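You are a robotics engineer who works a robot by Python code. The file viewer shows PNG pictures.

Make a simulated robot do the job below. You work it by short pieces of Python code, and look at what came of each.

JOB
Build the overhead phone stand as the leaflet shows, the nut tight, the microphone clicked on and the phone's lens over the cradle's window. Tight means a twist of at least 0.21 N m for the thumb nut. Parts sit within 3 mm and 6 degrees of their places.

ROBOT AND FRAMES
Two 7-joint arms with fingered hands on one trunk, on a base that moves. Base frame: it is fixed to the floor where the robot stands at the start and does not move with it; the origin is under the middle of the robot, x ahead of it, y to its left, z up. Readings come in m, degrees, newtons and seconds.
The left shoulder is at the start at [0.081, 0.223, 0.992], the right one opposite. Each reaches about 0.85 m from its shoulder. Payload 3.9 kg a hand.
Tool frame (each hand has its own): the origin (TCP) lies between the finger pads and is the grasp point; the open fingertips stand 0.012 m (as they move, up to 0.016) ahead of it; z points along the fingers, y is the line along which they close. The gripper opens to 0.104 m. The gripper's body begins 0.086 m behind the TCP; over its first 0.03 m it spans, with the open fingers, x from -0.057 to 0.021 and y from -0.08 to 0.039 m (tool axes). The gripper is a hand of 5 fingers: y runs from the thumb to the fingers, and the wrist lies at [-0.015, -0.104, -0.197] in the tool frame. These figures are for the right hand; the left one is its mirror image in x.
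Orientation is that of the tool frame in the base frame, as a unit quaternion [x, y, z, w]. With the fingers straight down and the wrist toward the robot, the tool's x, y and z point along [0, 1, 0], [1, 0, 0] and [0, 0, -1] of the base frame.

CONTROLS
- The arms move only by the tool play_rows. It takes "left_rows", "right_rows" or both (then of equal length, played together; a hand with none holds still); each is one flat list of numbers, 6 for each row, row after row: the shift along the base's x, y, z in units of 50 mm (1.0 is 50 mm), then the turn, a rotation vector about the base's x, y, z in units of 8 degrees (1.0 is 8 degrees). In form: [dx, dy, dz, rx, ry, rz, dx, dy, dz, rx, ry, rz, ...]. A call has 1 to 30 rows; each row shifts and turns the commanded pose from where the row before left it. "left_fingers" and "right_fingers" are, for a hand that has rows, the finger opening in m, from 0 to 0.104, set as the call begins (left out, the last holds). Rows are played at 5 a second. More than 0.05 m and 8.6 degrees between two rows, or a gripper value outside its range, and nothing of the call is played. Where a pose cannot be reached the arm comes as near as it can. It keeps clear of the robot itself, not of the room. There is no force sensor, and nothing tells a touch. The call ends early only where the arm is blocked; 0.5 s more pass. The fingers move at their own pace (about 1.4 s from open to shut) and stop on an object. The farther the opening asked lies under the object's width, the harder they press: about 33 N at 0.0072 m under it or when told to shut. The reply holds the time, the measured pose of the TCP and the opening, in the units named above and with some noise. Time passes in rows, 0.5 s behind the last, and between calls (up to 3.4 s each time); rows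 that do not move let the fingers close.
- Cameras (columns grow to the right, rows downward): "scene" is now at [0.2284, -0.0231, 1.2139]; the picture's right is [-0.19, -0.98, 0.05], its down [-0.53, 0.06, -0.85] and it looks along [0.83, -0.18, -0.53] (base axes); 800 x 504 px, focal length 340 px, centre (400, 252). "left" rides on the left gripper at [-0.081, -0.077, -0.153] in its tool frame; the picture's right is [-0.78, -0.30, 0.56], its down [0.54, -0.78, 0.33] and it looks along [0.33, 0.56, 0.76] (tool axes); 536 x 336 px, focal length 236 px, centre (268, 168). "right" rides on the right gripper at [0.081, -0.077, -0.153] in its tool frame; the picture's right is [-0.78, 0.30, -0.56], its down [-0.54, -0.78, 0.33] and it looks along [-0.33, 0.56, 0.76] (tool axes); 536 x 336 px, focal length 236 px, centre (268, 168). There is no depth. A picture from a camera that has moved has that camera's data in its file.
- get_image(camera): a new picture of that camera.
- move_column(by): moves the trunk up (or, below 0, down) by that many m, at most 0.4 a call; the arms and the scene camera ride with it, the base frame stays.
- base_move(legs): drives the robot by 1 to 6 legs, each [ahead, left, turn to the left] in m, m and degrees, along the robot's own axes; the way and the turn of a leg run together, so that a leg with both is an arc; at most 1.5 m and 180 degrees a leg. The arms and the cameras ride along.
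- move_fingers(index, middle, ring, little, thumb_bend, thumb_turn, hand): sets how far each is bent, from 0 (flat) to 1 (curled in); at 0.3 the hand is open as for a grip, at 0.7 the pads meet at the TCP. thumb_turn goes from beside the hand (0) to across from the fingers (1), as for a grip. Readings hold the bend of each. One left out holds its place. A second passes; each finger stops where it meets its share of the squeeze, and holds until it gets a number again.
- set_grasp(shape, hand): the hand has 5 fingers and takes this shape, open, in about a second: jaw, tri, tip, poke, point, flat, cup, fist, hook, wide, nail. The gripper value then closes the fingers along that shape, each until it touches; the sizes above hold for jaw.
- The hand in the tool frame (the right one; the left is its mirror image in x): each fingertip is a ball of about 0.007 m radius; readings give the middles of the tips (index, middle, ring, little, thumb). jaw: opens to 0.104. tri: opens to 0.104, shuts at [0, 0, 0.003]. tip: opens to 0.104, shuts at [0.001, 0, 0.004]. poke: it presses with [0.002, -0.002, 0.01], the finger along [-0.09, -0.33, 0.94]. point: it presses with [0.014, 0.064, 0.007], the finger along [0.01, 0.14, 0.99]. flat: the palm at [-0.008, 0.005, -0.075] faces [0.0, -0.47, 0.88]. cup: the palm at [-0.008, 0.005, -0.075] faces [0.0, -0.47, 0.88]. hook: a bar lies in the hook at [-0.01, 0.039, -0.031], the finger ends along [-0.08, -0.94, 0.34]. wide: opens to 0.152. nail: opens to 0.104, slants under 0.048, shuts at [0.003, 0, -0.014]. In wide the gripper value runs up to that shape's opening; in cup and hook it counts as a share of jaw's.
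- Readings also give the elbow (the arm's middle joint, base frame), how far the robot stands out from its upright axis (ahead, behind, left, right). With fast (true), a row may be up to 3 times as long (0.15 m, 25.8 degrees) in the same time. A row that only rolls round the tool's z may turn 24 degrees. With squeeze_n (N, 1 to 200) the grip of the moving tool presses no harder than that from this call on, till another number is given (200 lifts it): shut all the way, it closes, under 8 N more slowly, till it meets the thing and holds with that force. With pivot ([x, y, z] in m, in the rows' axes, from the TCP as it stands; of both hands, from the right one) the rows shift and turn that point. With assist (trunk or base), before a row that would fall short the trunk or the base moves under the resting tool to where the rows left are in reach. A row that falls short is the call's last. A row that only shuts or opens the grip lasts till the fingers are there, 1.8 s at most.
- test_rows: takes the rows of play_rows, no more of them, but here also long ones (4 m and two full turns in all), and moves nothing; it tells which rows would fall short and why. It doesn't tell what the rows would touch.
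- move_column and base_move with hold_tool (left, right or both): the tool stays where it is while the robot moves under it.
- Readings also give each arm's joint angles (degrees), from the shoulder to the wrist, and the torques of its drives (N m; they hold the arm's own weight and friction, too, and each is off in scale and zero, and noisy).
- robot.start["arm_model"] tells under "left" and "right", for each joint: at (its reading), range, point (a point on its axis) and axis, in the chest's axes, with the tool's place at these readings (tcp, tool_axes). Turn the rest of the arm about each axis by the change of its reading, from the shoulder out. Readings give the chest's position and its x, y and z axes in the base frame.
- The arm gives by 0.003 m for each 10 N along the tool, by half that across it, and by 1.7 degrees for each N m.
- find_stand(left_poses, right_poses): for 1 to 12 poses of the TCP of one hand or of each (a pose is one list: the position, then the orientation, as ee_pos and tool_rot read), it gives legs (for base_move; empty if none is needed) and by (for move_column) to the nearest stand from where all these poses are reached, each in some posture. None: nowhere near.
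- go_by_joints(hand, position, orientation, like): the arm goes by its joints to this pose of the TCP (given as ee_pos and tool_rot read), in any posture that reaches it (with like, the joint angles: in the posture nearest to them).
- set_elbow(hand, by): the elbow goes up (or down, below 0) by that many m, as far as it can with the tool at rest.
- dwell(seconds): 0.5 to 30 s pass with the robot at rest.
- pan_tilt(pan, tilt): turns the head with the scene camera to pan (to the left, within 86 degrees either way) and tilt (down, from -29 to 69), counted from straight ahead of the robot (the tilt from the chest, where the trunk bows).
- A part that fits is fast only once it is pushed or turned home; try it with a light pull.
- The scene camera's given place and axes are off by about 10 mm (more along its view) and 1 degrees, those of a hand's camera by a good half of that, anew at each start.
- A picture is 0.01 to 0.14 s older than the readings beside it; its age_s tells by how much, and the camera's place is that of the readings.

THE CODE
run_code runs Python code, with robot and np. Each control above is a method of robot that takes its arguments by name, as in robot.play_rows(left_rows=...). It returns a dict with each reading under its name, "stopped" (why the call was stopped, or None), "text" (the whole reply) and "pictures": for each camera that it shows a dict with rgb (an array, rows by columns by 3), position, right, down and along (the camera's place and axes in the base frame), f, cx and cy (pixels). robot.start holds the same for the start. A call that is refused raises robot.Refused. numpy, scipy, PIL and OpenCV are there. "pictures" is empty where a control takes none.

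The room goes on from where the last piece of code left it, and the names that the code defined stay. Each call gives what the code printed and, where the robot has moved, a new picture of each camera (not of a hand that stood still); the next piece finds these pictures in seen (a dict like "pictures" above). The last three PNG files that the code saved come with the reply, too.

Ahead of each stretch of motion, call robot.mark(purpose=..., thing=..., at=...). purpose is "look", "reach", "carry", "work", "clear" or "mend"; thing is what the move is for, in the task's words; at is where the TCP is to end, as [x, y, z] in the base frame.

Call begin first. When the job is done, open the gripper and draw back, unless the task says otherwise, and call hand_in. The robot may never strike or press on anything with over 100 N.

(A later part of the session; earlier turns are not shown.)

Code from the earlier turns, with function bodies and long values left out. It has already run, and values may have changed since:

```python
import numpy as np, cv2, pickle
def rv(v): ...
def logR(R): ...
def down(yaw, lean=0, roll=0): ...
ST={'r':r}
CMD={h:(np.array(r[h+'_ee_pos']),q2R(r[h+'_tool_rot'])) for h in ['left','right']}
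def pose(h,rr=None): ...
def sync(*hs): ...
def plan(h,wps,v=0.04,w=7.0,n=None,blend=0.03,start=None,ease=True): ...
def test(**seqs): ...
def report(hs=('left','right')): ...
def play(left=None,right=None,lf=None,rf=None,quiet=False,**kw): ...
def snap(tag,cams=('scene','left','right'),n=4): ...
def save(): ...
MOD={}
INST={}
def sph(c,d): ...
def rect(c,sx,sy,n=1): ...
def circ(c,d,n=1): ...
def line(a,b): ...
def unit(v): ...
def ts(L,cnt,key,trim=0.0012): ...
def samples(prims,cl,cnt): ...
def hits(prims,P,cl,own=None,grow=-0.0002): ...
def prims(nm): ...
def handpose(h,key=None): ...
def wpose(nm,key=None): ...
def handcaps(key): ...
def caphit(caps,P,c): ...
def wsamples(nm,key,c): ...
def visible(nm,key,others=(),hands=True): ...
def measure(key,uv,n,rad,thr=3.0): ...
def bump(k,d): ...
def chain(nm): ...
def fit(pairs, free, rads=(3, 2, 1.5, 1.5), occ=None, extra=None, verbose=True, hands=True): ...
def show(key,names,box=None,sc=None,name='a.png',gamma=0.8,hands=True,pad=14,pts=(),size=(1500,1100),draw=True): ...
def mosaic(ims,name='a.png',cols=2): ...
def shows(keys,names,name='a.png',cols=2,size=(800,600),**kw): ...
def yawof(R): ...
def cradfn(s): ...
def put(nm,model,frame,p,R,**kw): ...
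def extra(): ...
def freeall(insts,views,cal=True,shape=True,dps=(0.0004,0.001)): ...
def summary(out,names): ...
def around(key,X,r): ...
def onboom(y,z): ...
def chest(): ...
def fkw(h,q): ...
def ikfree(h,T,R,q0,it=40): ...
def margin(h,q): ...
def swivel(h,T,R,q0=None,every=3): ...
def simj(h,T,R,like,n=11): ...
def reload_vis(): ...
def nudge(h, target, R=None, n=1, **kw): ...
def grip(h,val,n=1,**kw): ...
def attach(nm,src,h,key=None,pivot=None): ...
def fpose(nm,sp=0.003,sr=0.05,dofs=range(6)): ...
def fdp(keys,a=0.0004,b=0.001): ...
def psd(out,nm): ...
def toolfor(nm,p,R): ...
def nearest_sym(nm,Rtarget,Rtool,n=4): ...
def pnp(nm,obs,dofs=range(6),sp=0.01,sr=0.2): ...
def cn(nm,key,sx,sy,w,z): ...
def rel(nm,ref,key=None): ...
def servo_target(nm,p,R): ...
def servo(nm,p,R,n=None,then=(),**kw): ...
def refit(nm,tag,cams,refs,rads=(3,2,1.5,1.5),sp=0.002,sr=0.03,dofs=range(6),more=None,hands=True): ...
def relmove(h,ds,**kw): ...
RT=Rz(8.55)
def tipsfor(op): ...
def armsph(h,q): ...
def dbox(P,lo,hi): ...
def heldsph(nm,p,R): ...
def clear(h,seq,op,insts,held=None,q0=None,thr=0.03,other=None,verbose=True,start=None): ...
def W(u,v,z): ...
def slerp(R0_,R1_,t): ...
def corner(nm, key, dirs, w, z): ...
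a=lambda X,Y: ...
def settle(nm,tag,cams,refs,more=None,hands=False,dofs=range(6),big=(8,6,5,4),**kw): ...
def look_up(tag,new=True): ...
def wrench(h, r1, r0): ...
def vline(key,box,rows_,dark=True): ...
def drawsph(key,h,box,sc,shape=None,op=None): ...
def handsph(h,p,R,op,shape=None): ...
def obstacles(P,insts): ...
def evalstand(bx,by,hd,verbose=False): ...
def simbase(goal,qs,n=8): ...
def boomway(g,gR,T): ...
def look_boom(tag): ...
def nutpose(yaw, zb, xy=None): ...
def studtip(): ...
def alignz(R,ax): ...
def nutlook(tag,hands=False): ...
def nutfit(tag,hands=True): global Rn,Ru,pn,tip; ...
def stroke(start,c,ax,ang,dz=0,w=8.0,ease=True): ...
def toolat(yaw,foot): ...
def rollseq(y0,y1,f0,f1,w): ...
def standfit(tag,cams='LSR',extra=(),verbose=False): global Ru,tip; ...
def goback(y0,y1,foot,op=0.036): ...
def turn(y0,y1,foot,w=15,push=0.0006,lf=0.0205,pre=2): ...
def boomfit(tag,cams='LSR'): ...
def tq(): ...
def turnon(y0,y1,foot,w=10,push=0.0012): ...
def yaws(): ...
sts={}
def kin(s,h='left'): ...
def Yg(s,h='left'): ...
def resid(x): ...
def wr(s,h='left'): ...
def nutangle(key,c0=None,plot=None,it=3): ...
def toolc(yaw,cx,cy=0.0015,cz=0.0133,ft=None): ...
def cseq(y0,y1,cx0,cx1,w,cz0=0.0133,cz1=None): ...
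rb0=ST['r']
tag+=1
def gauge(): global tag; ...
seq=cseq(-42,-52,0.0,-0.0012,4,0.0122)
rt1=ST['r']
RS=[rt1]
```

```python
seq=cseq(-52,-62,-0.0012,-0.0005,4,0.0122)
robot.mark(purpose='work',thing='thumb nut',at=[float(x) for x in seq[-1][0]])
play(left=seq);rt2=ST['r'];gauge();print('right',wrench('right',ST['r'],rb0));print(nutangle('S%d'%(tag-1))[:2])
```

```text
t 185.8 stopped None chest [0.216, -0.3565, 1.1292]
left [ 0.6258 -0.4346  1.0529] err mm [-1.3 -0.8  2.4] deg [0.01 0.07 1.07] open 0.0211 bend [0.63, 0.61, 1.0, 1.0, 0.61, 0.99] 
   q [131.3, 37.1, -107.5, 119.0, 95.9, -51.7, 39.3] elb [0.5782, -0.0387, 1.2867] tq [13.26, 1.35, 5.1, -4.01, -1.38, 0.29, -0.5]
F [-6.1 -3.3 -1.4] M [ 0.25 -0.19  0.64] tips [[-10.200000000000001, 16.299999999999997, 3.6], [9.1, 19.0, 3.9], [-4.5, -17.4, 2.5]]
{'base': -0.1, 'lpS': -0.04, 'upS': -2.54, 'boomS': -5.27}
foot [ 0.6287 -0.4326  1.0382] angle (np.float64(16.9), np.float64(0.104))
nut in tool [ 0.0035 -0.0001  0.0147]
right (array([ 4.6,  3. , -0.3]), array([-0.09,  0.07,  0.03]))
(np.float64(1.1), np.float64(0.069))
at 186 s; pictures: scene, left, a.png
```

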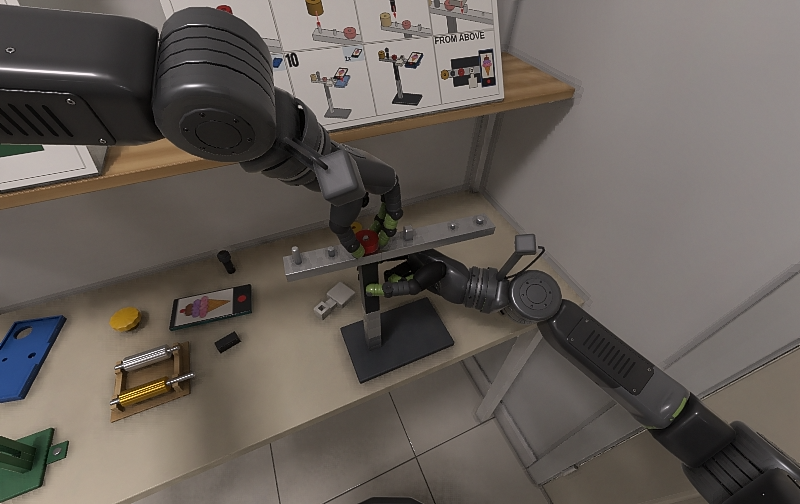

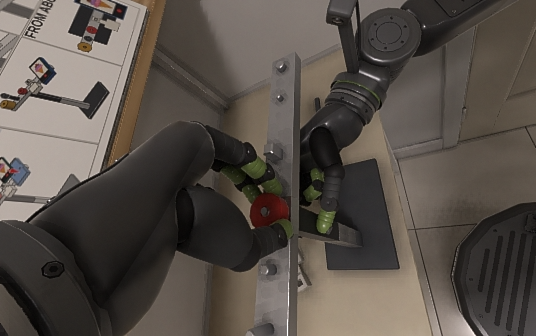

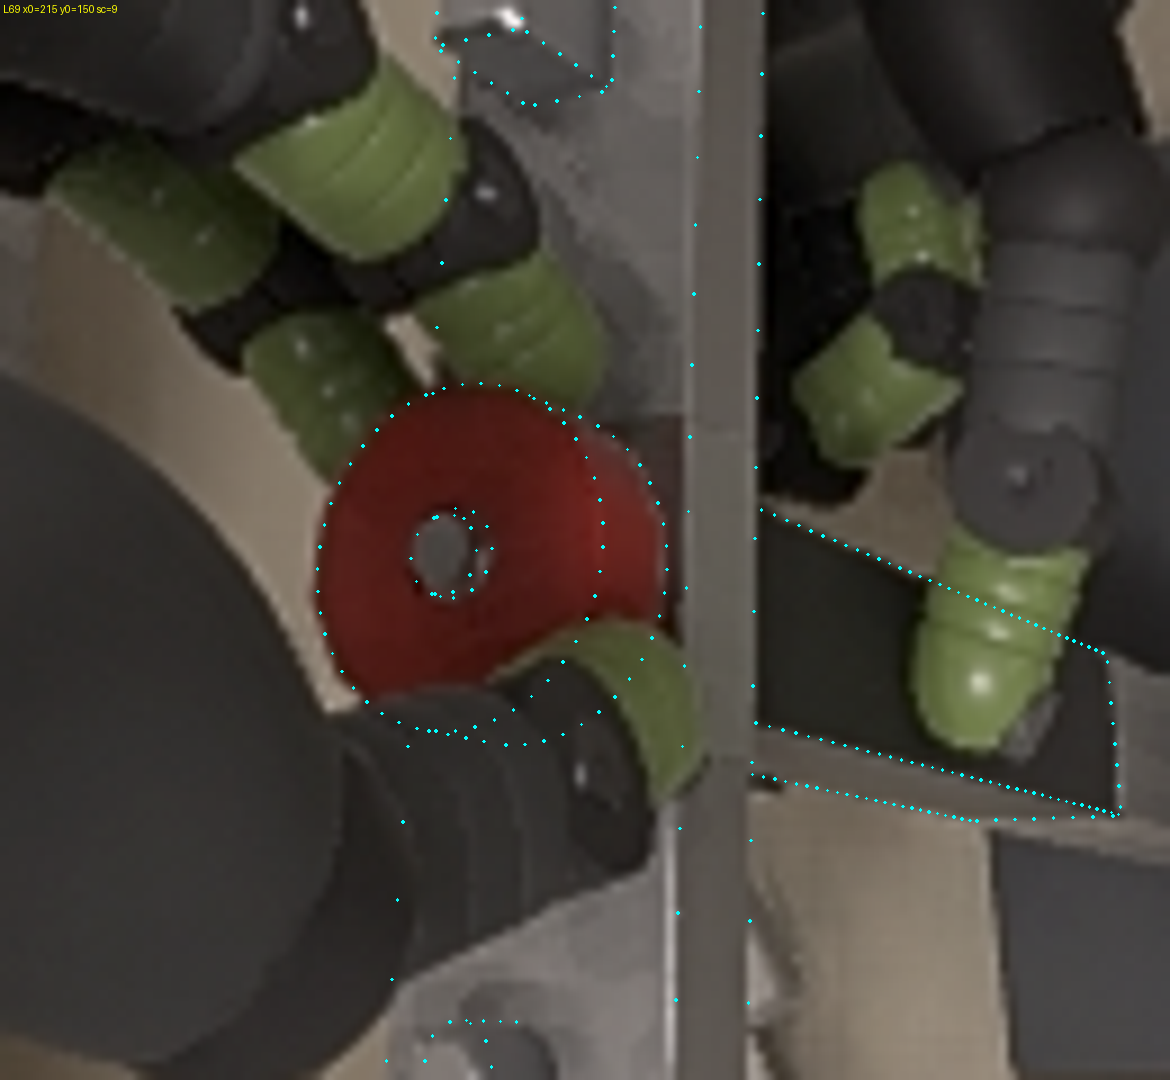

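```python
ONT=['base','lpS','upS','wt','mic','lamp','phone','crad2','boomS','nutS']
pw,Rw=wpose('wt');print(pw,MOD['wt']['sp'])
pc,Rc=CMD['left']
rel0=toolc(-62,0.001,cz=0.0135)
E1=W(0.69,-0.335,0.85)
seqA=[rel0,rel0]+plan('left',[(rel0[0]+[0,0,0.03],down(-58)),(W(0.575,-0.41,1.10),down(-35)),(W(0.62,-0.335,1.01),down(-25)),(E1,down(-25))],v=0.035,start=rel0)
try:qA=clear('left',seqA,0.04,ONT)
except Exception as e:print('err',e);ONT.remove('nutS');qA=clear('left',seqA,0.04,ONT)
test(left=seqA)
for yaw,lean in [(-25,5),(-35,5),(-15,8),(-45,3)]:
    Rg=down(yaw,lean);G=pw+[0,0,0.0205]-Rg@[0,0.002,0]
    seqC=plan('left',[(W(0.76,-0.42,0.838),down(-25,2)),(W(0.80,-0.53,0.838),Rg),(G+[-0.002,0,0.024],Rg),(G,Rg)],v=0.03,start=(E1,down(-25)))
    print(yaw,lean);clear('left',seqC,0.052,[x for x in ONT],q0=[47.6,64.2,-52.9,122.8,40.3,-67.8,52.3])
```

```text
[ 0.9157 -0.449   0.7807] {'d': np.float64(36.86455049201627), 'h': np.float64(28.156760525533745), 'dh': np.float64(7.307021424521006)}
left 17 rows; joint margin (np.float64(9.0), np.int64(4), 10) end q [ 116.   64. -132.  122.   48.  -46.   69.] elb [0.54 0.08 1.17] 
   {'boomS/tip': '2@0', 'boomS/ttip': '2@0', 'boomS/fing': '3@0', 'nutS/ttip': '4@0', 'nutS/tip': '5@0', 'shelf/palm': '13@10', 'upS/ttip': '13@0', 'upS/tip': '14@0', 'shelf/fing': '16@10', 'nutS/fing': '17@0', 'upS/fing': '26@0', 'leaf/palm': '28@9', 'leaf/fing': '29@9'}
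17 rows: every row is in reach
left fingertips at the last pose, as now bent (base frame): [[0.743, -0.243, 0.848], [0.753, -0.227, 0.848], [0.739, -0.203, 0.918], [0.743, -0.192, 0.923], [0.714, -0.225, 0.849]]
-25 5
Traceback (most recent call last):
  File "code39", line 53, in clear
    ob=obstacles(P,insts);ob['other']=(np.linalg.norm(P[:,None]-OP[None],axis=2)-OR).min(1)
  File "code63", line 19, in obstacles
    o=_ob2(P,insts);U=P@RT;o['back']=0.903-U[:,0];o['rwall']=U[:,1]+0.945;return o
  File "code41", line 4, in obstacles
    o=_ob(P,insts);U=(P@RT)[:,[0,2]];a=np.array([0.698,1.125]);b=np.array([0.875,1.43]);t=np.clip((U-a)@(b-a)/((b-a)@(b-a)),0,1);o['leaf']=np.linalg.norm(U-a-np.outer(t,b-a),axis=1);return o
  File "code39", line 29, in obstacles
    p,R=wpose(nm);L=(P-p)@R;d=np.full(len(P),9.)
        ~~~~~^^^^
IndexError: only integers, slices (`:`), ellipsis (`...`), numpy.newaxis (`None`) and integer or boolean arrays are valid indices
at 186 s; pictures: scene
```

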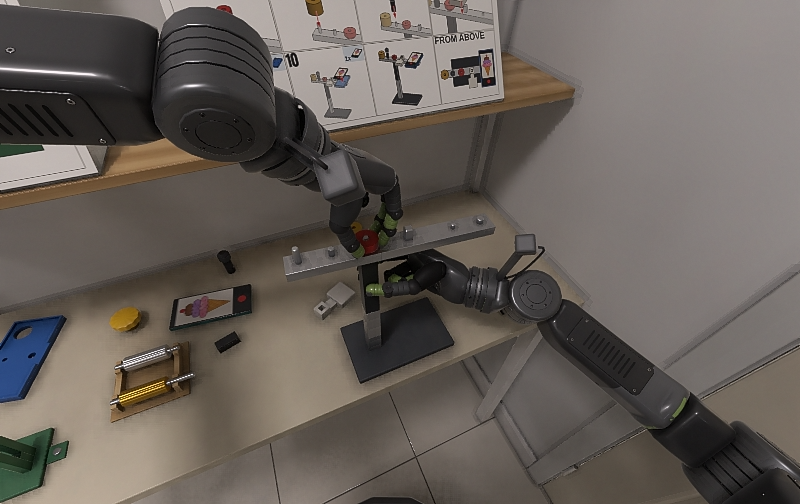

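```python
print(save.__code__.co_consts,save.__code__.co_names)
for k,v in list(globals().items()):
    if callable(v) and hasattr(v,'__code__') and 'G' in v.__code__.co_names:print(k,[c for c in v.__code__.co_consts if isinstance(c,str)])
import os;print(os.listdir('.'))
```

```text
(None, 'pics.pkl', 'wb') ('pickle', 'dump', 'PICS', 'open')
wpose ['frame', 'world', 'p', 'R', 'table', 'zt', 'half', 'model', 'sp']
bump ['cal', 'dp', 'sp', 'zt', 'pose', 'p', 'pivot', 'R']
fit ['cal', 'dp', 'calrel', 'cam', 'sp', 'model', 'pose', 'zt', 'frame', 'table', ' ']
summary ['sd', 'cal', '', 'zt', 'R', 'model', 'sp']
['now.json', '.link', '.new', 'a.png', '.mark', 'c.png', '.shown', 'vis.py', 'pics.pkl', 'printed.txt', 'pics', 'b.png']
at 186 s; pictures: none, as the robot has not moved
```

```python
src=open('vis.py').read()
for l in src.splitlines():
    if 'G[' in l or l.startswith('G') or 'G=' in l:print(l[:220])
G={'zt':0.7807}
print(wpose('wt'),wpose('upS')[0],wpose('boomS')[0])
for yaw,lean in [(-25,5),(-35,5),(-15,8),(-45,3)]:
    Rg=down(yaw,lean);Pg=pw+[0,0,0.0205]-Rg@[0,0.002,0]
    seqC=plan('left',[(W(0.76,-0.42,0.838),down(-25,2)),(W(0.80,-0.53,0.838),Rg),(Pg+[-0.002,0,0.024],Rg),(Pg,Rg)],v=0.03,start=(E1,down(-25)))
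    print(yaw,lean);clear('left',seqC,0.052,[x for x in ONT],q0=[47.6,64.2,-52.9,122.8,40.3,-67.8,52.3])
```

```text
G={'zt':0.779}
    if f=='table':return o['p']+[0,0,G['zt']+(MOD[o['model']]['sp'][o['half']]*0.5e-3 if 'half' in o else 0)],o['R']
    elif k[0]=='zt':G['zt']+=d
(array([ 0.9157, -0.449 ,  0.7807]), array([[1., 0., 0.],
       [0., 1., 0.],
       [0., 0., 1.]])) [ 0.6279 -0.4326  0.9092] [ 0.6293 -0.4326  1.0241]
-25 5
left 12 rows; joint margin (np.float64(24.0), np.int64(4), 0) end q [ 67.  16. -61.  60.  35. -56.  33.] elb [ 0.61 -0.16  0.98] 
   {'wt/tip': '6@10', 'table/ttip': '6@11', 'wt/ttip': '8@11', 'boomS/cam': '8@2', 'shelf/wrist': '11@4', 'back/fing': '12@11', 'table/tip': '13@11', 'back/palm': '14@11', 'wt/fing': '15@11', 'back/tip': '18@11', 'shelf/fore': '21@4', 'wt/thumb': '28@11', 'table/fing': '29@11'}
-35 5
left 12 rows; joint margin (np.float64(24.0), np.int64(4), 0) end q [ 67.  18. -61.  58.  46. -51.  18.] elb [ 0.61 -0.15  0.99] 
   {'wt/tip': '6@10', 'table/ttip': '6@11', 'back/fing': '7@11', 'wt/ttip': '8@11', 'boomS/cam': '8@2', 'back/palm': '10@11', 'shelf/wrist': '10@4', 'table/tip': '13@11', 'wt/fing': '15@11', 'shelf/fore': '20@4', 'back/tip': '21@11', 'wt/thumb': '28@11', 'table/fing': '29@11'}
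-15 8
left 12 rows; joint margin (np.float64(24.0), np.int64(4), 0) end q [ 65.  15. -61.  63.  24. -60.  48.] elb [ 0.61 -0.16  0.98] 
   {'table/ttip': '5@11', 'wt/tip': '6@10', 'wt/ttip': '8@11', 'boomS/cam': '8@2', 'shelf/wrist': '12@3', 'back/fing': '12@11', 'table/tip': '14@11', 'wt/fing': '15@11', 'back/tip': '17@11', 'shelf/fore': '22@3', 'back/palm': '23@11', 'wt/thumb': '28@11', 'other/cam': '28@7'}
-45 3
left 12 rows; joint margin (np.float64(24.0), np.int64(4), 0) end q [ 69.  17. -61.  52.  58. -51.  -1.] elb [ 0.62 -0.16  1.  ] 
   {'back/fing': '4@11', 'back/palm': '5@11', 'wt/tip': '6@10', 'table/ttip': '8@11', 'boomS/cam': '8@2', 'wt/ttip': '8@11', 'shelf/wrist': '9@4', 'table/tip': '12@11', 'wt/fing': '15@11', 'shelf/fore': '19@4', 'back/tip': '25@11', 'table/fing': '27@11', 'wt/thumb': '29@11'}
at 186 s; pictures: none, as the robot has not moved
```

```python
Rg=down(-22,6);Pg=pw+[0,0,0.0205]-Rg@[0,0.002,0]
seqA=[rel0,rel0]+plan('left',[(rel0[0]+[0,0,0.03],down(-58)),(W(0.57,-0.41,1.10),down(-35)),(W(0.61,-0.335,1.01),down(-25)),(E1,down(-25))],v=0.035,start=rel0)
qA=clear('left',seqA,0.04,ONT);test(left=seqA)
seqC=plan('left',[(W(0.775,-0.37,0.832),down(-25,2)),(W(0.815,-0.48,0.830),down(-25,4)),(Pg+[-0.003,0,0.026],Rg)],v=0.03,start=(E1,down(-25)))
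clear('left',seqC,0.052,ONT,q0=[47.6,64.2,-52.9,122.8,40.3,-67.8,52.3]);print(sts[97.6][1]['left_elbow'])
```

```text
left 17 rows; joint margin (np.float64(7.0), np.int64(4), 10) end q [ 116.   64. -132.  122.   48.  -45.   69.] elb [0.54 0.08 1.17] 
   {'boomS/tip': '2@0', 'boomS/ttip': '2@0', 'boomS/fing': '3@0', 'nutS/ttip': '4@0', 'nutS/tip': '5@0', 'upS/ttip': '13@0', 'upS/tip': '14@0', 'nutS/fing': '17@0', 'shelf/palm': '21@10', 'shelf/fing': '24@10', 'upS/fing': '26@0'}
17 rows: every row is in reach
left fingertips at the last pose, as now bent (base frame): [[0.743, -0.243, 0.848], [0.754, -0.227, 0.848], [0.739, -0.204, 0.918], [0.744, -0.192, 0.923], [0.714, -0.225, 0.849]]
left 12 rows; joint margin (np.float64(25.0), np.int64(4), 0) end q [ 67.  17. -60.  65.  33. -60.  38.] elb [ 0.61 -0.15  0.99] 
   {'wt/tip': '11@10', 'shelf/wrist': '13@2', 'wt/ttip': '14@11', 'back/fing': '15@11', 'back/palm': '20@11', 'back/tip': '21@11', 'shelf/fore': '23@2', 'wt/fing': '27@9'}
[0.5016, 0.0942, 1.0198]
at 186 s; pictures: scene
```

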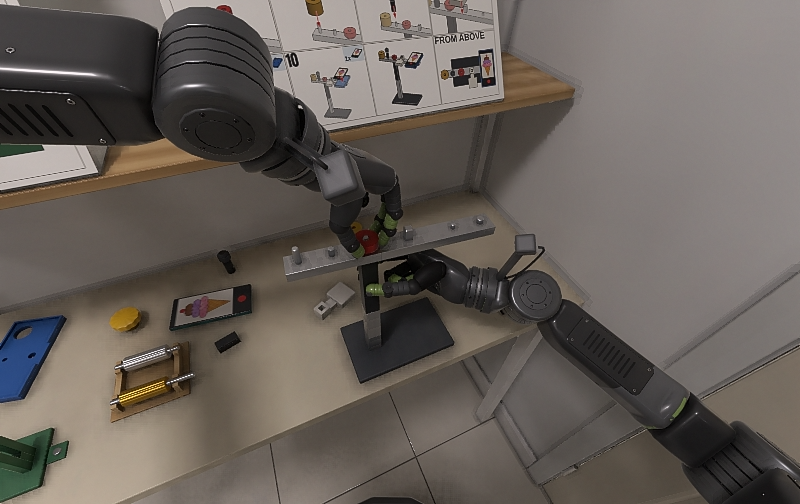

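```python
robot.mark(purpose='clear',thing='thumb nut',at=[float(x) for x in E1])
play(left=seqA,lf=0.040)
robot.mark(purpose='reach',thing='brass weight',at=[float(x) for x in Pg])
e=ST['r']['left_elbow'][2]
r=robot.set_elbow(hand='left',by=float(1.02-e));ST['r']=r;report(['left'])
snap(tag);boomfit(tag);yaws()
show('S%d'%tag,['upS','boomS','nutS','lpS','base'],box=(270,200,510,390),name='a.png');tag+=1
clear('left',seqC,0.052,ONT);test(left=seqC)
```

```text
t 190.3 stopped None chest [0.2161, -0.3561, 1.1305]
left [ 0.7315 -0.2264  0.8535] err mm [-0.6  2.3  3.5] deg [-0.04 -0.16  0.5 ] open 0.0387 bend [0.54, 0.54, 0.95, 0.96, 0.55, 1.0] 
   q [109.5, 66.6, -123.2, 122.7, 48.9, -49.0, 65.1] elb [0.5325, 0.0917, 1.1526] tq [11.28, -2.05, 5.92, 1.25, -0.36, 0.31, 0.12]
t 192.6 stopped None chest [0.2156, -0.3555, 1.1289]
left [ 0.732  -0.2268  0.8536] err mm [-0.1  1.9  3.6] deg [ 0.06 -0.1   0.5 ] open 0.0387 bend [0.54, 0.54, 0.95, 0.96, 0.55, 1.0] 
   q [47.6, 64.8, -49.8, 122.6, 47.3, -69.1, 44.6] elb [0.5011, 0.0939, 1.0238] tq [10.8, 6.97, 5.64, 3.2, -0.52, 0.57, 0.11]
base@L70:26/0.40 boomS@S70:166/0.20 base@S70:149/0.13 lpS@S70:45/0.30 upS@S70:67/0.47 nutS@S70:60/0.60 boomS@R70:127/0.29 base@R70:19/0.20 lpS@R70:30/0.58 upS@R70:38/0.44 nutS@R70:71/0.24
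boomS d [ 0.59 -0.17 -0.34 -0.02 -0.27  0.03] sd [0.18 0.19 0.11 0.07 0.31 0.1 ]
total change mm [-1.46 -0.79  0.39] deg [ 0.62 -0.36  2.62]
base@L70:45/0.23 base@S70:149/0.11 lpS@S70:44/0.28 upS@S70:61/0.28 boomS@S70:166/0.17 nutS@S70:60/0.22 base@R70:19/0.26 lpS@R70:29/0.28 upS@R70:39/0.19 boomS@R70:126/0.24 nutS@R70:61/0.24
tip [ 0.6274 -0.4336  1.0547] [ 0.0023 -0.0067  1.    ] nut depth 16.48 foot [ 0.6272 -0.434   1.0382] gap to boom 0.19 boom tilt [ 0.79 -0.24 -2.59] boom z 1.0243
{'base': -0.1, 'lpS': -0.04, 'upS': -2.14, 'boomS': -2.59}
left 12 rows; joint margin (np.float64(25.0), np.int64(4), 0) end q [ 67.  16. -58.  64.  31. -61.  37.] elb [ 0.61 -0.15  0.99] 
   {'wt/tip': '11@10', 'shelf/wrist': '13@2', 'wt/ttip': '14@11', 'back/fing': '15@11', 'back/palm': '20@11', 'back/tip': '21@11', 'shelf/fore': '23@2', 'wt/fing': '27@9'}
12 rows: every row is in reach
left fingertips at the last pose, as now bent (base frame): [[0.934, -0.466, 0.828], [0.94, -0.449, 0.828], [0.909, -0.42, 0.883], [0.911, -0.409, 0.89], [0.886, -0.437, 0.823]]
at 193 s; pictures: scene, left, a.png
```

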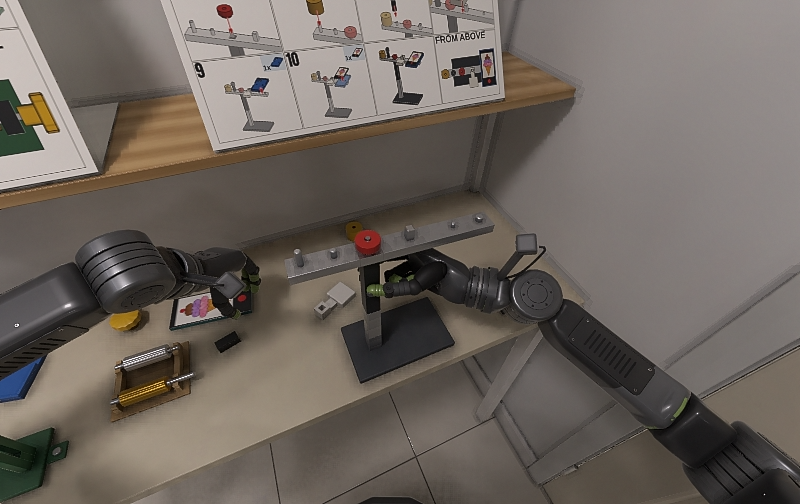

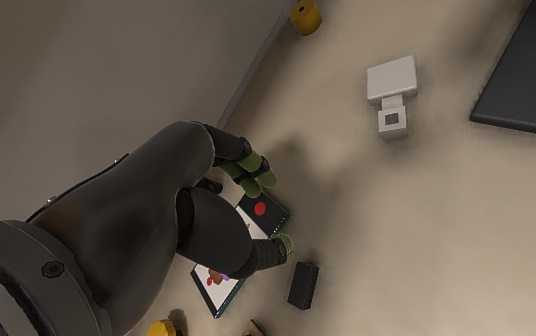

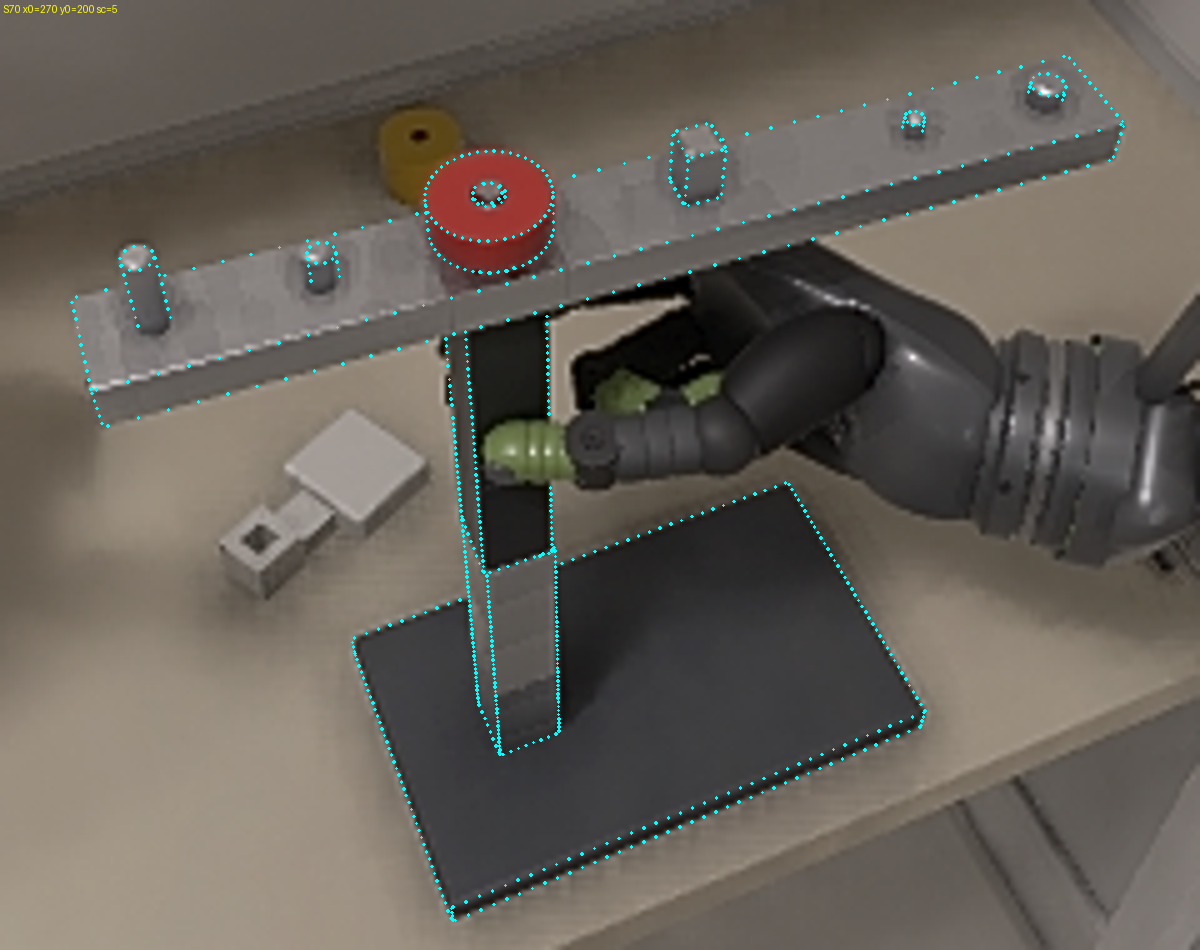

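```python
sync('left')
seqC=plan('left',[(W(0.775,-0.37,0.832),down(-25,2)),(W(0.815,-0.48,0.830),down(-25,4)),(Pg+[-0.003,0,0.026],Rg)],v=0.03)
robot.mark(purpose='reach',thing='brass weight',at=[float(x) for x in Pg])
play(left=seqC,lf=0.052)
snap(tag)
put('wt2','wt','table',INST['wt']['p'].copy(),np.eye(3));INST['wt2']['pivot']=np.array([0,0,0.014])
show('L%d'%tag,['wt2'],box=(200,140,380,290),name='a.png',hands=False)
settle('wt2',tag,'L',[],hands=True,dofs=[0,1],big=(5,4));print(wpose('wt2')[0],pw)
show('L%d'%tag,['wt2'],box=(200,140,380,290),name='b.png');tag+=1
```

```text
t 195.9 stopped None chest [0.2158, -0.3569, 1.1293]
left [ 0.9118 -0.4483  0.8257] err mm [ 0.9 -0.  -1.3] deg [0.14 0.28 0.05] open 0.0496 bend [0.5, 0.5, 0.95, 0.96, 0.53, 1.0] 
   q [66.3, 16.4, -57.6, 64.2, 31.5, -61.2, 36.1] elb [0.6095, -0.1539, 0.9856] tq [18.83, 0.99, 4.77, 5.47, -0.27, 0.83, 0.04]
wt2@L71:60/0.44
wt2 d [-0.23 -0.  ] sd [0.55 0.48]
total change mm [-1.94  0.68  0.  ] deg [0. 0. 0.]
[ 0.9138 -0.4483  0.7807] [ 0.9157 -0.449   0.7807]
at 196 s; pictures: scene, left, a.png, b.png
```

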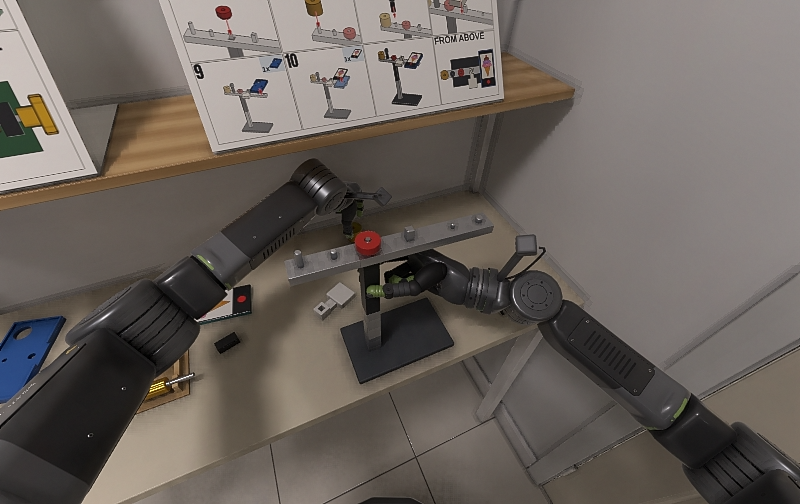

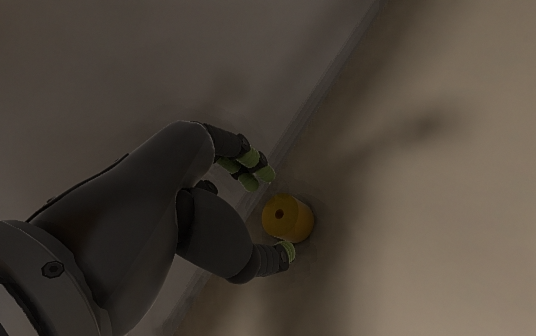

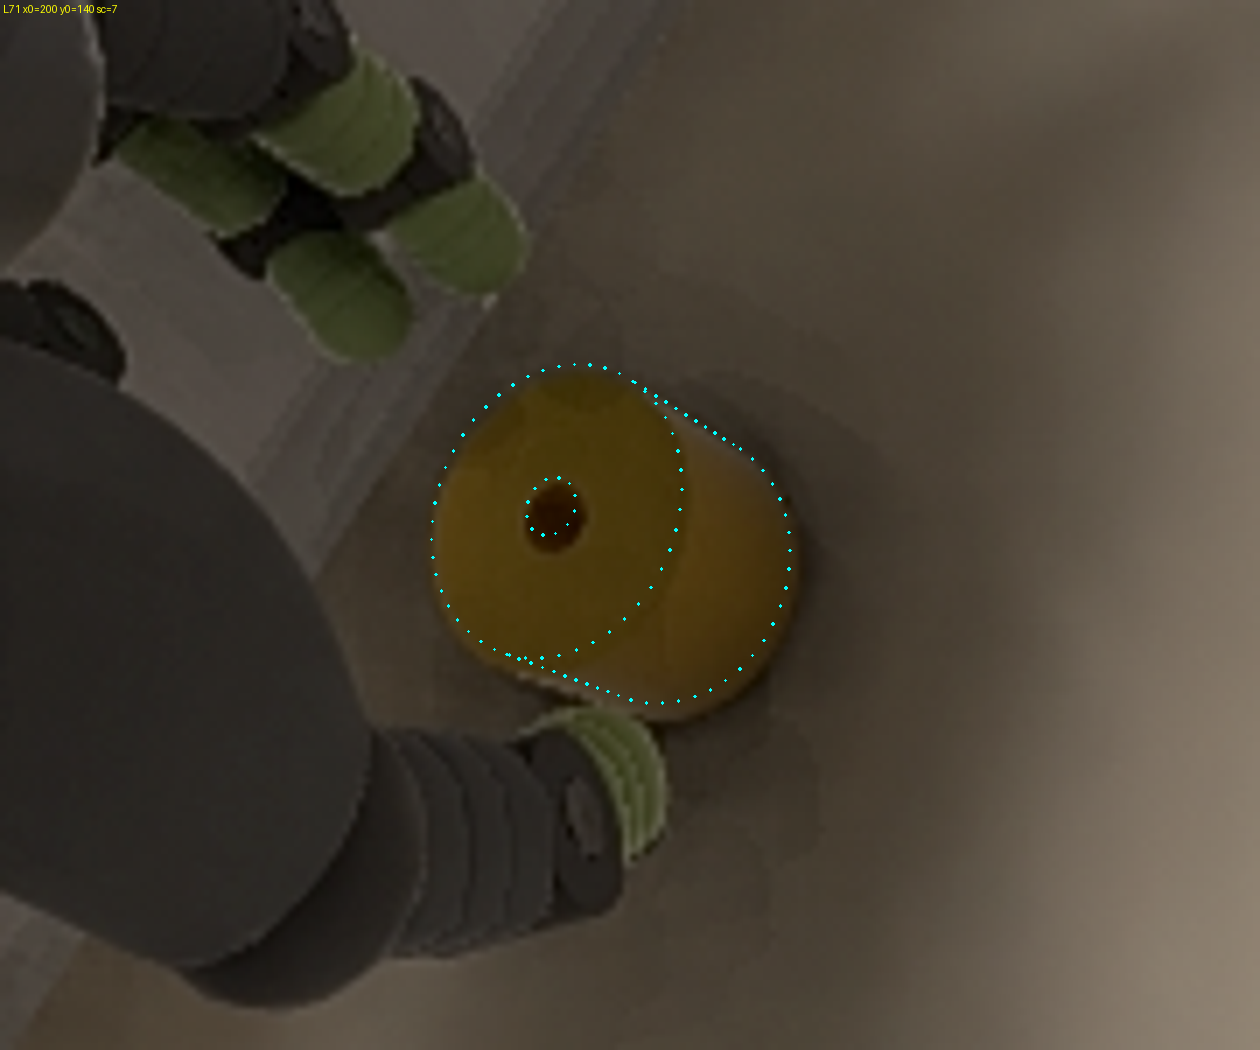

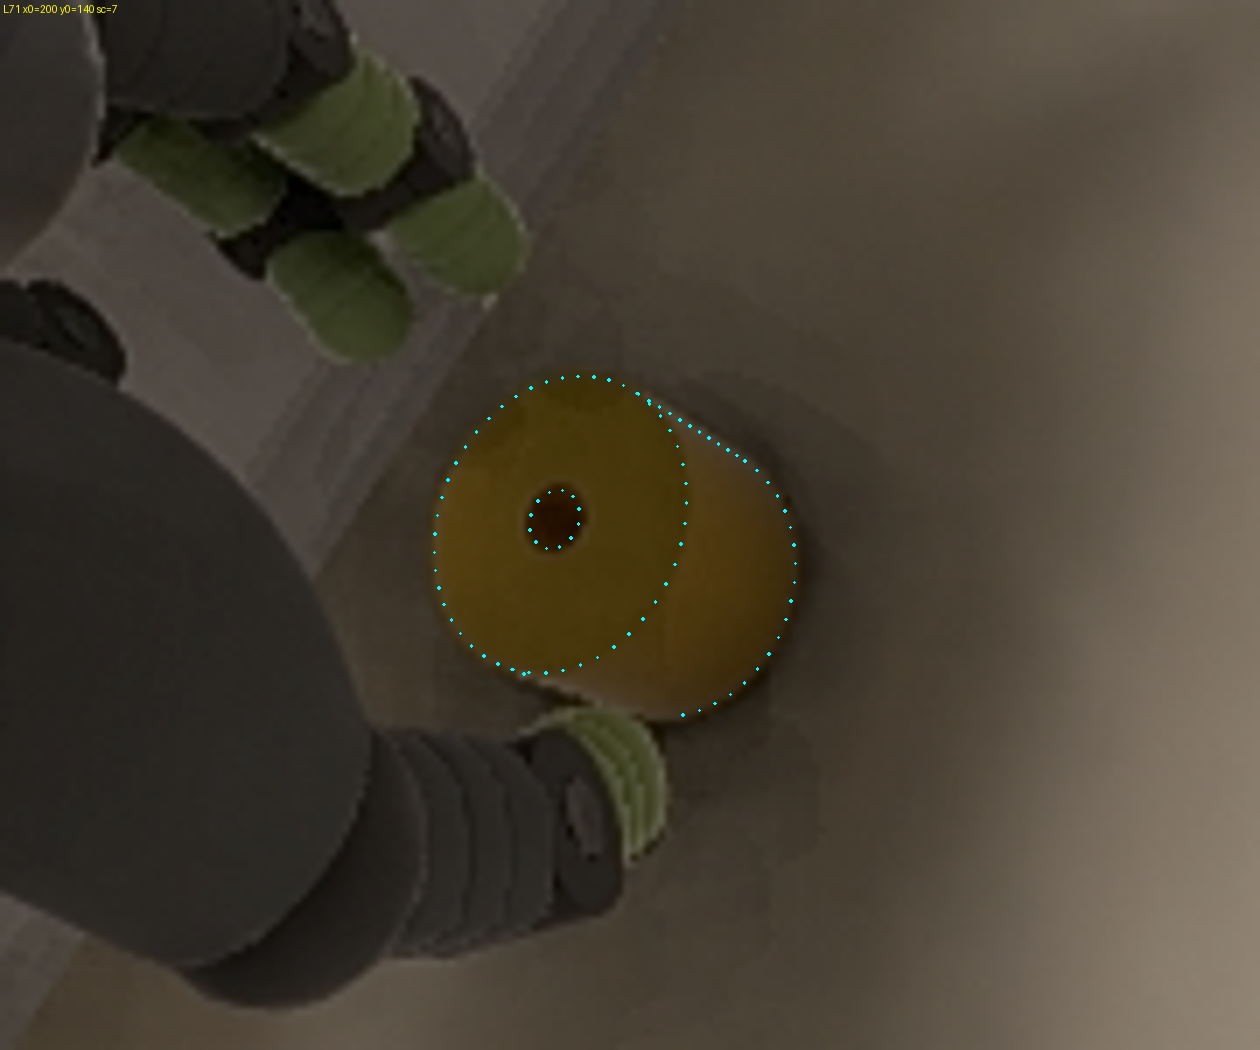

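```python
pw2=wpose('wt2')[0]*0.7+pw*0.3
Pg=pw2+[0,0,0.0205]-Rg@[0,0.0015,0]
robot.mark(purpose='reach',thing='brass weight',at=[float(x) for x in Pg])
pm,_=pose('left');off=0.5*(CMD['left'][0]-pm)
play(left=plan('left',[(Pg+off,Rg)],n=3))
grip('left',0.0275,n=1)
snap(tag,('left',))
attach('wtH','wt2','left',pivot=[0,0,0.014])
settle('wtH',tag,'L',[],hands=True,dofs=range(5),big=(4,))
print(INST['wtH'],wpose('wtH'));print(ST['r']['left_fingertips'])
show('L%d'%tag,['wtH'],box=(200,140,380,290),name='b.png');tag+=1
```

```text
t 197.0 stopped None chest [0.2158, -0.357, 1.1293]
left [ 0.9129 -0.4486  0.7973] err mm [ 0.3 -0.6 -4.4] deg [0.14 0.28 0.05] open 0.0496 bend [0.5, 0.5, 0.95, 0.96, 0.53, 1.0] 
   q [64.3, 15.5, -57.9, 61.5, 30.1, -57.9, 36.0] elb [0.606, -0.1637, 0.9781] tq [18.9, 0.31, 4.12, 5.06, -0.42, 0.82, 0.14]
t 198.6 stopped None chest [0.2159, -0.3571, 1.1293]
left [ 0.9135 -0.4482  0.8   ] err mm [ 0.9 -0.2 -1.7] deg [0.14 0.28 0.05] open 0.0273 bend [0.58, 0.58, 0.99, 1.0, 0.58, 1.0] 
   q [64.4, 15.6, -57.9, 61.5, 30.2, -57.9, 35.9] elb [0.606, -0.1637, 0.9781] tq [19.33, 0.8, 4.47, 4.97, -0.49, 0.62, 0.1]
wtH@L72:48/0.22
wtH d [0.01 0.01 0.02 0.01 0.  ] sd [0.59 0.7  0.97 0.97 0.69]
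total change mm [ 0.41  1.9  -0.75] deg [-1.58  0.4   0.  ]
{'model': 'wt', 'frame': 'left', 'p': array([0.0005, 0.0007, 0.0185]), 'R': array([[ 0.3743,  0.9273, -0.0064],
       [ 0.9251, -0.3729,  0.0717],
       [ 0.0641, -0.0327, -0.9974]]), 'pivot': array([0.   , 0.   , 0.014])} (array([ 0.916 , -0.4487,  0.7816]), array([[ 0.9996, -0.0006, -0.0282],
       [ 0.0007,  1.    ,  0.0039],
       [ 0.0282, -0.0039,  0.9996]]))
[[-0.0086, 0.0227, 0.004], [0.01, 0.0235, 0.0051], [0.0256, -0.0074, -0.0625], [0.0366, -0.0078, -0.0675], [-0.0013, -0.0214, 0.0022]]
at 199 s; pictures: scene, left, b.png
```

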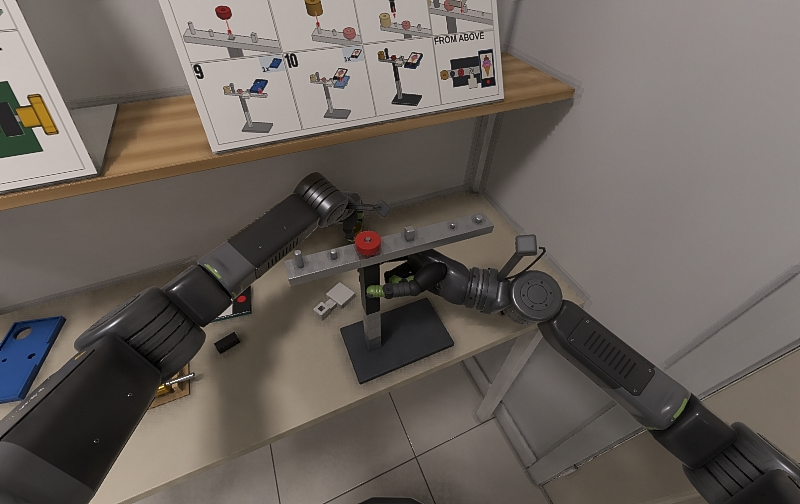

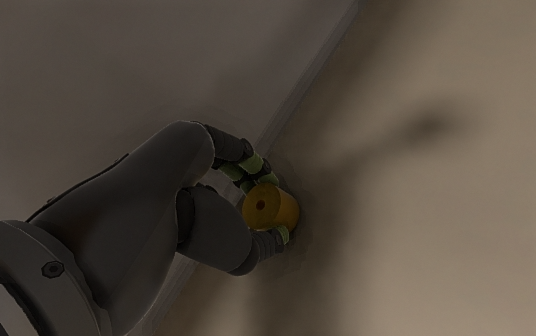

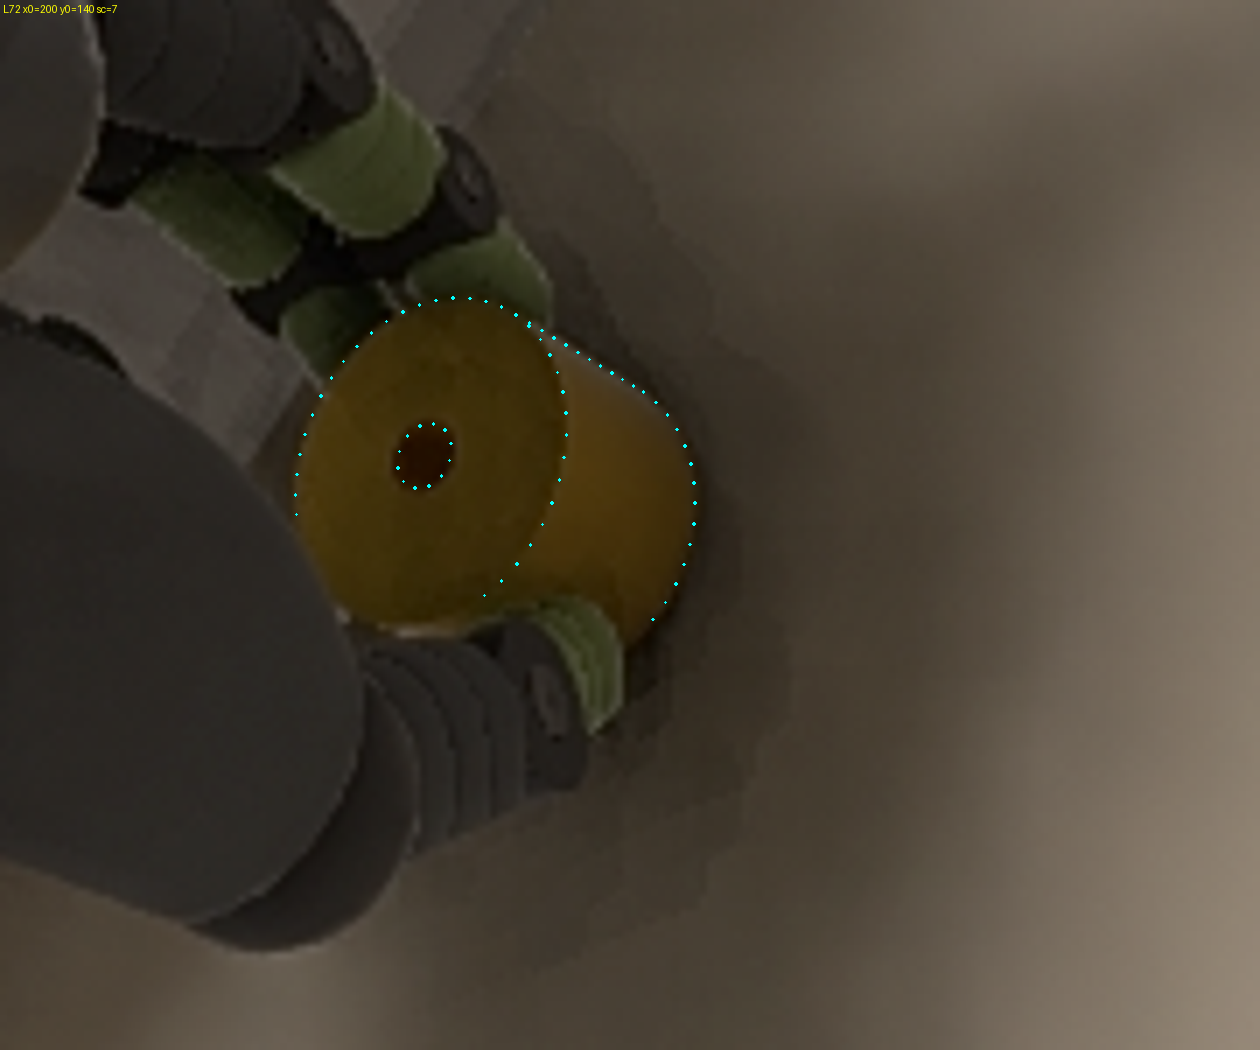

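```python
ONT=['base','lpS','upS','mic','lamp','phone','crad2','boomS','nutS']
print(MOD['boom']['sp'])
def bpt(y,z):
    pb,Rb=wpose('boomS');return pb+Rb@np.array([0,y,z])
sb_=MOD['boom']['sp']
pb,Rb=wpose('boomS');pin=bpt(0.083,0.0137+0.023);print(pin,pin@RT)
def holdat(nm,P,yaw,axis=None):
    o=INST[nm];R=down(yaw);z=(R@o['R'])[:,2];axis=np.array([0,0,1.]) if axis is None else axis
    c=np.cross(z,axis);s=np.linalg.norm(c);R=rv(c/s*np.arcsin(s))@R;return P-R@o['p'],R
pc,Rc=CMD['left']
for yaw in [-25,-45,-60]:
    T,RT_=holdat('wtH',pin+[0,0,0.006],yaw,Rb[:,2])
    wps=[(pc+[-0.004,0.002,0.024],Rc),(W(0.812,-0.48,0.830),down(-25,4)),(W(0.77,-0.375,0.832),down(-25,2)),(W(0.69,-0.335,0.85),down(-25)),(W(0.61,-0.335,1.0),down((yaw-25)/2)),(W(0.575,-0.365,1.10),RT_),(T+[0,0,0.018],RT_),(T,RT_)]
    seq=plan('left',wps,v=0.032);print(yaw);q=clear('left',seq,0.028,ONT,held='wtH')
```

```text
{'W': np.float64(30.261421206414287), 'y0': np.float64(100.15172730597558), 'y1': np.float64(-174.96299187121718), 'H': np.float64(13.748260087385358), 's': np.float64(14.461406281087623), 'yw': np.float64(83.03247399101495), 'dw': np.float64(7.547096483411521), 'hw': np.float64(23.08452337903478), 'ym': np.float64(42.1311761517412), 'dm': np.float64(6.801824999899153), 'hm': np.float64(10.25362035749377), 'yl': np.float64(-54.80513225793984), 'sl': np.float64(10.539319129233892), 'hl': np.float64(17.379644408862976), 'ya': np.float64(-117.4068804841016), 'da': np.float64(5.3526190742646715), 'yb': np.float64(-158.29733582326972), 'db': np.float64(9.360220541862901), 'hp': np.float64(6.049312462558326)}
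[ 0.6186 -0.3518  1.0621] [ 0.5594 -0.4399  1.0621]
-25
left 23 rows; joint margin (np.float64(-2.0), np.int64(6), 21) end q [  89.   34.  -48.  133.   69. -116.   72.] elb [ 0.63 -0.06  1.11] 
   {'boomS/held': '8@22', 'shelf/wrist': '14@7', 'back/fing': '18@0', 'table/held': '18@0', 'shelf/upper': '19@21', 'boomS/ttip': '19@22', 'boomS/tip': '20@22', 'back/palm': '20@0', 'table/ttip': '23@0', 'leaf/upper': '23@21', 'shelf/fore': '24@7', 'shelf/palm': '26@15', 'shelf/fing': '28@15', 'table/tip': '28@0', 'back/tip': '28@0'}
-45
left 23 rows; joint margin (np.float64(8.0), np.int64(4), 16) end q [  86.   41.  -44.  132.   77. -102.   50.] elb [ 0.61 -0.02  1.1 ] 
   {'boomS/held': '8@22', 'shelf/wrist': '14@7', 'back/fing': '18@0', 'table/held': '18@0', 'boomS/ttip': '19@22', 'boomS/tip': '20@22', 'back/palm': '20@0', 'shelf/palm': '23@15', 'table/ttip': '23@0', 'shelf/fore': '24@7', 'shelf/fing': '24@15', 'shelf/upper': '27@21', 'table/tip': '28@0', 'back/tip': '28@0'}
-60
left 23 rows; joint margin (np.float64(10.0), np.int64(4), 15) end q [ 83.  45. -42. 128.  84. -94.  33.] elb [ 0.61 -0.    1.09] 
   {'boomS/held': '8@22', 'shelf/wrist': '14@7', 'back/fing': '18@0', 'table/held': '18@0', 'boomS/ttip': '19@22', 'boomS/tip': '20@22', 'back/palm': '20@0', 'shelf/palm': '21@15', 'table/ttip': '23@0', 'shelf/fing': '23@15', 'shelf/fore': '24@7', 'table/tip': '28@0', 'back/tip': '28@0'}
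at 199 s; pictures: none, as the robot has not moved
```

```python
yaw=-50
T,RT_=holdat('wtH',pin+[0,0,0.008],yaw,Rb[:,2])
wps=[(pc+[-0.004,0.002,0.024],Rc),(W(0.812,-0.48,0.830),down(-25,4)),(W(0.77,-0.375,0.832),down(-25,2)),(W(0.69,-0.335,0.85),down(-27)),(W(0.61,-0.335,1.0),down(-40)),(W(0.575,-0.365,1.10),RT_),(T+[0,0,0.016],RT_),(T,RT_)]
seq=plan('left',wps,v=0.030);q=clear('left',seq,0.028,ONT,held='wtH');t=test(left=seq)
assert 'every row is in reach' in t['text']
robot.mark(purpose='carry',thing='brass weight',at=[float(x) for x in T])
play(left=seq)
snap(tag)
REF=['base','lpS','upS','boomS','nutS']
def standref(tag,held=None,cams='LSR'):
    keys=[c+str(tag) for c in cams]
    f=fpose('upS',0.0007,0.006);f.update(fpose('boomS',0.0003,0.004));f.update(fdp(keys))
    for rads in [(4,3,2,1.5),(1.5,1.5)]:out=fit([(n,k) for k in keys for n in REF],f,rads=rads,occ=REF+([held] if held else []),verbose=rads[0]<2)
standref(tag,'wtH')
settle('wtH',tag,'LSR',REF,dofs=range(5),big=(5,4),hands=True)
def relb(nm,y,z):
    pb,Rb=wpose('boomS');p,R=wpose(nm);print(nm,'offset in boom axes',((Rb.T@(p-pb)-[0,y,z])*1e3).round(2),'tilt',np.degrees(Rb.T@R[:,2])[:2].round(2),'yaw',np.degrees(np.arctan2((Rb.T@R)[1,0],(Rb.T@R)[0,0])).round(2),'in tool',INST[nm]['p'])
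relb('wtH',0.083,0.0368)
def look3(tag,names,X,r=(45,45,55),hands=True):
    for k,nm,rr in zip('RSL','abc',r):show(k+str(tag),names,box=around(k+str(tag),X,rr),name=nm+'.png',hands=hands,size=(900,900))
look3(tag,['boomS','wtH','nutS'],pin+[0,0,0.005]);tag+=1
```

```text
left 24 rows; joint margin (np.float64(9.0), np.int64(4), 16) end q [ 85.  43. -43. 130.  79. -99.  45.] elb [ 0.61 -0.01  1.1 ] 
   {'boomS/held': '9@23', 'shelf/wrist': '14@8', 'back/fing': '17@0', 'table/held': '17@0', 'back/palm': '20@0', 'boomS/ttip': '21@23', 'boomS/tip': '22@23', 'table/ttip': '22@0', 'shelf/palm': '23@15', 'shelf/fing': '24@16', 'shelf/fore': '24@8', 'table/tip': '27@0', 'back/tip': '28@0', 'shelf/upper': '29@22'}
24 rows: every row is in reach
left fingertips at the last pose, as now bent (base frame): [[0.626, -0.375, 1.084], [0.641, -0.364, 1.085], [0.629, -0.327, 1.149], [0.637, -0.319, 1.155], [0.604, -0.336, 1.084]]
t 203.9 stopped None chest [0.2161, -0.3568, 1.1291]
left [ 0.6178 -0.3507  1.0864] err mm [ 0.9  0.  -2.1] deg [0.35 0.1  0.08] open 0.0285 bend [0.58, 0.58, 1.0, 1.0, 0.59, 1.0] 
   q [85.7, 43.2, -44.0, 130.7, 79.5, -98.1, 44.8] elb [0.6086, -0.0134, 1.1033] tq [12.89, 1.93, 5.45, -0.29, -0.61, 0.92, 0.1]
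base@L73:121/0.27 lpS@L73:32/0.16 upS@L73:38/0.20 boomS@L73:136/0.22 nutS@L73:68/0.21 base@S73:149/0.11 lpS@S73:45/0.22 upS@S73:55/0.28 boomS@S73:149/0.17 nutS@S73:62/0.21 base@R73:19/0.31 lpS@R73:29/0.43 upS@R73:37/0.16 boomS@R73:114/0.27 nutS@R73:72/0.32
wtH@L73:57/0.32 base@L73:121/0.27 lpS@L73:32/0.15 upS@L73:37/0.20 boomS@L73:136/0.21 nutS@L73:68/0.21 wtH@S73:58/0.32 base@S73:149/0.11 lpS@S73:45/0.22 upS@S73:55/0.27 boomS@S73:149/0.17 nutS@S73:62/0.21 wtH@R73:46/0.38 base@R73:19/0.32 lpS@R73:30/0.41 upS@R73:37/0.17 boomS@R73:113/0.27 nutS@R73:72/0.31
wtH d [-0.03  0.02 -0.06 -0.14  0.22] sd [0.16 0.18 0.17 0.57 0.53]
total change mm [1.64 0.08 1.98] deg [-1.86 -0.14  0.07]
wtH offset in boom axes [2.6  1.17 3.56] tilt [-0.98  1.41] yaw -34.44 in tool [0.0021 0.0012 0.0205]
at 204 s; pictures: scene, left, a.png, b.png, c.png
```

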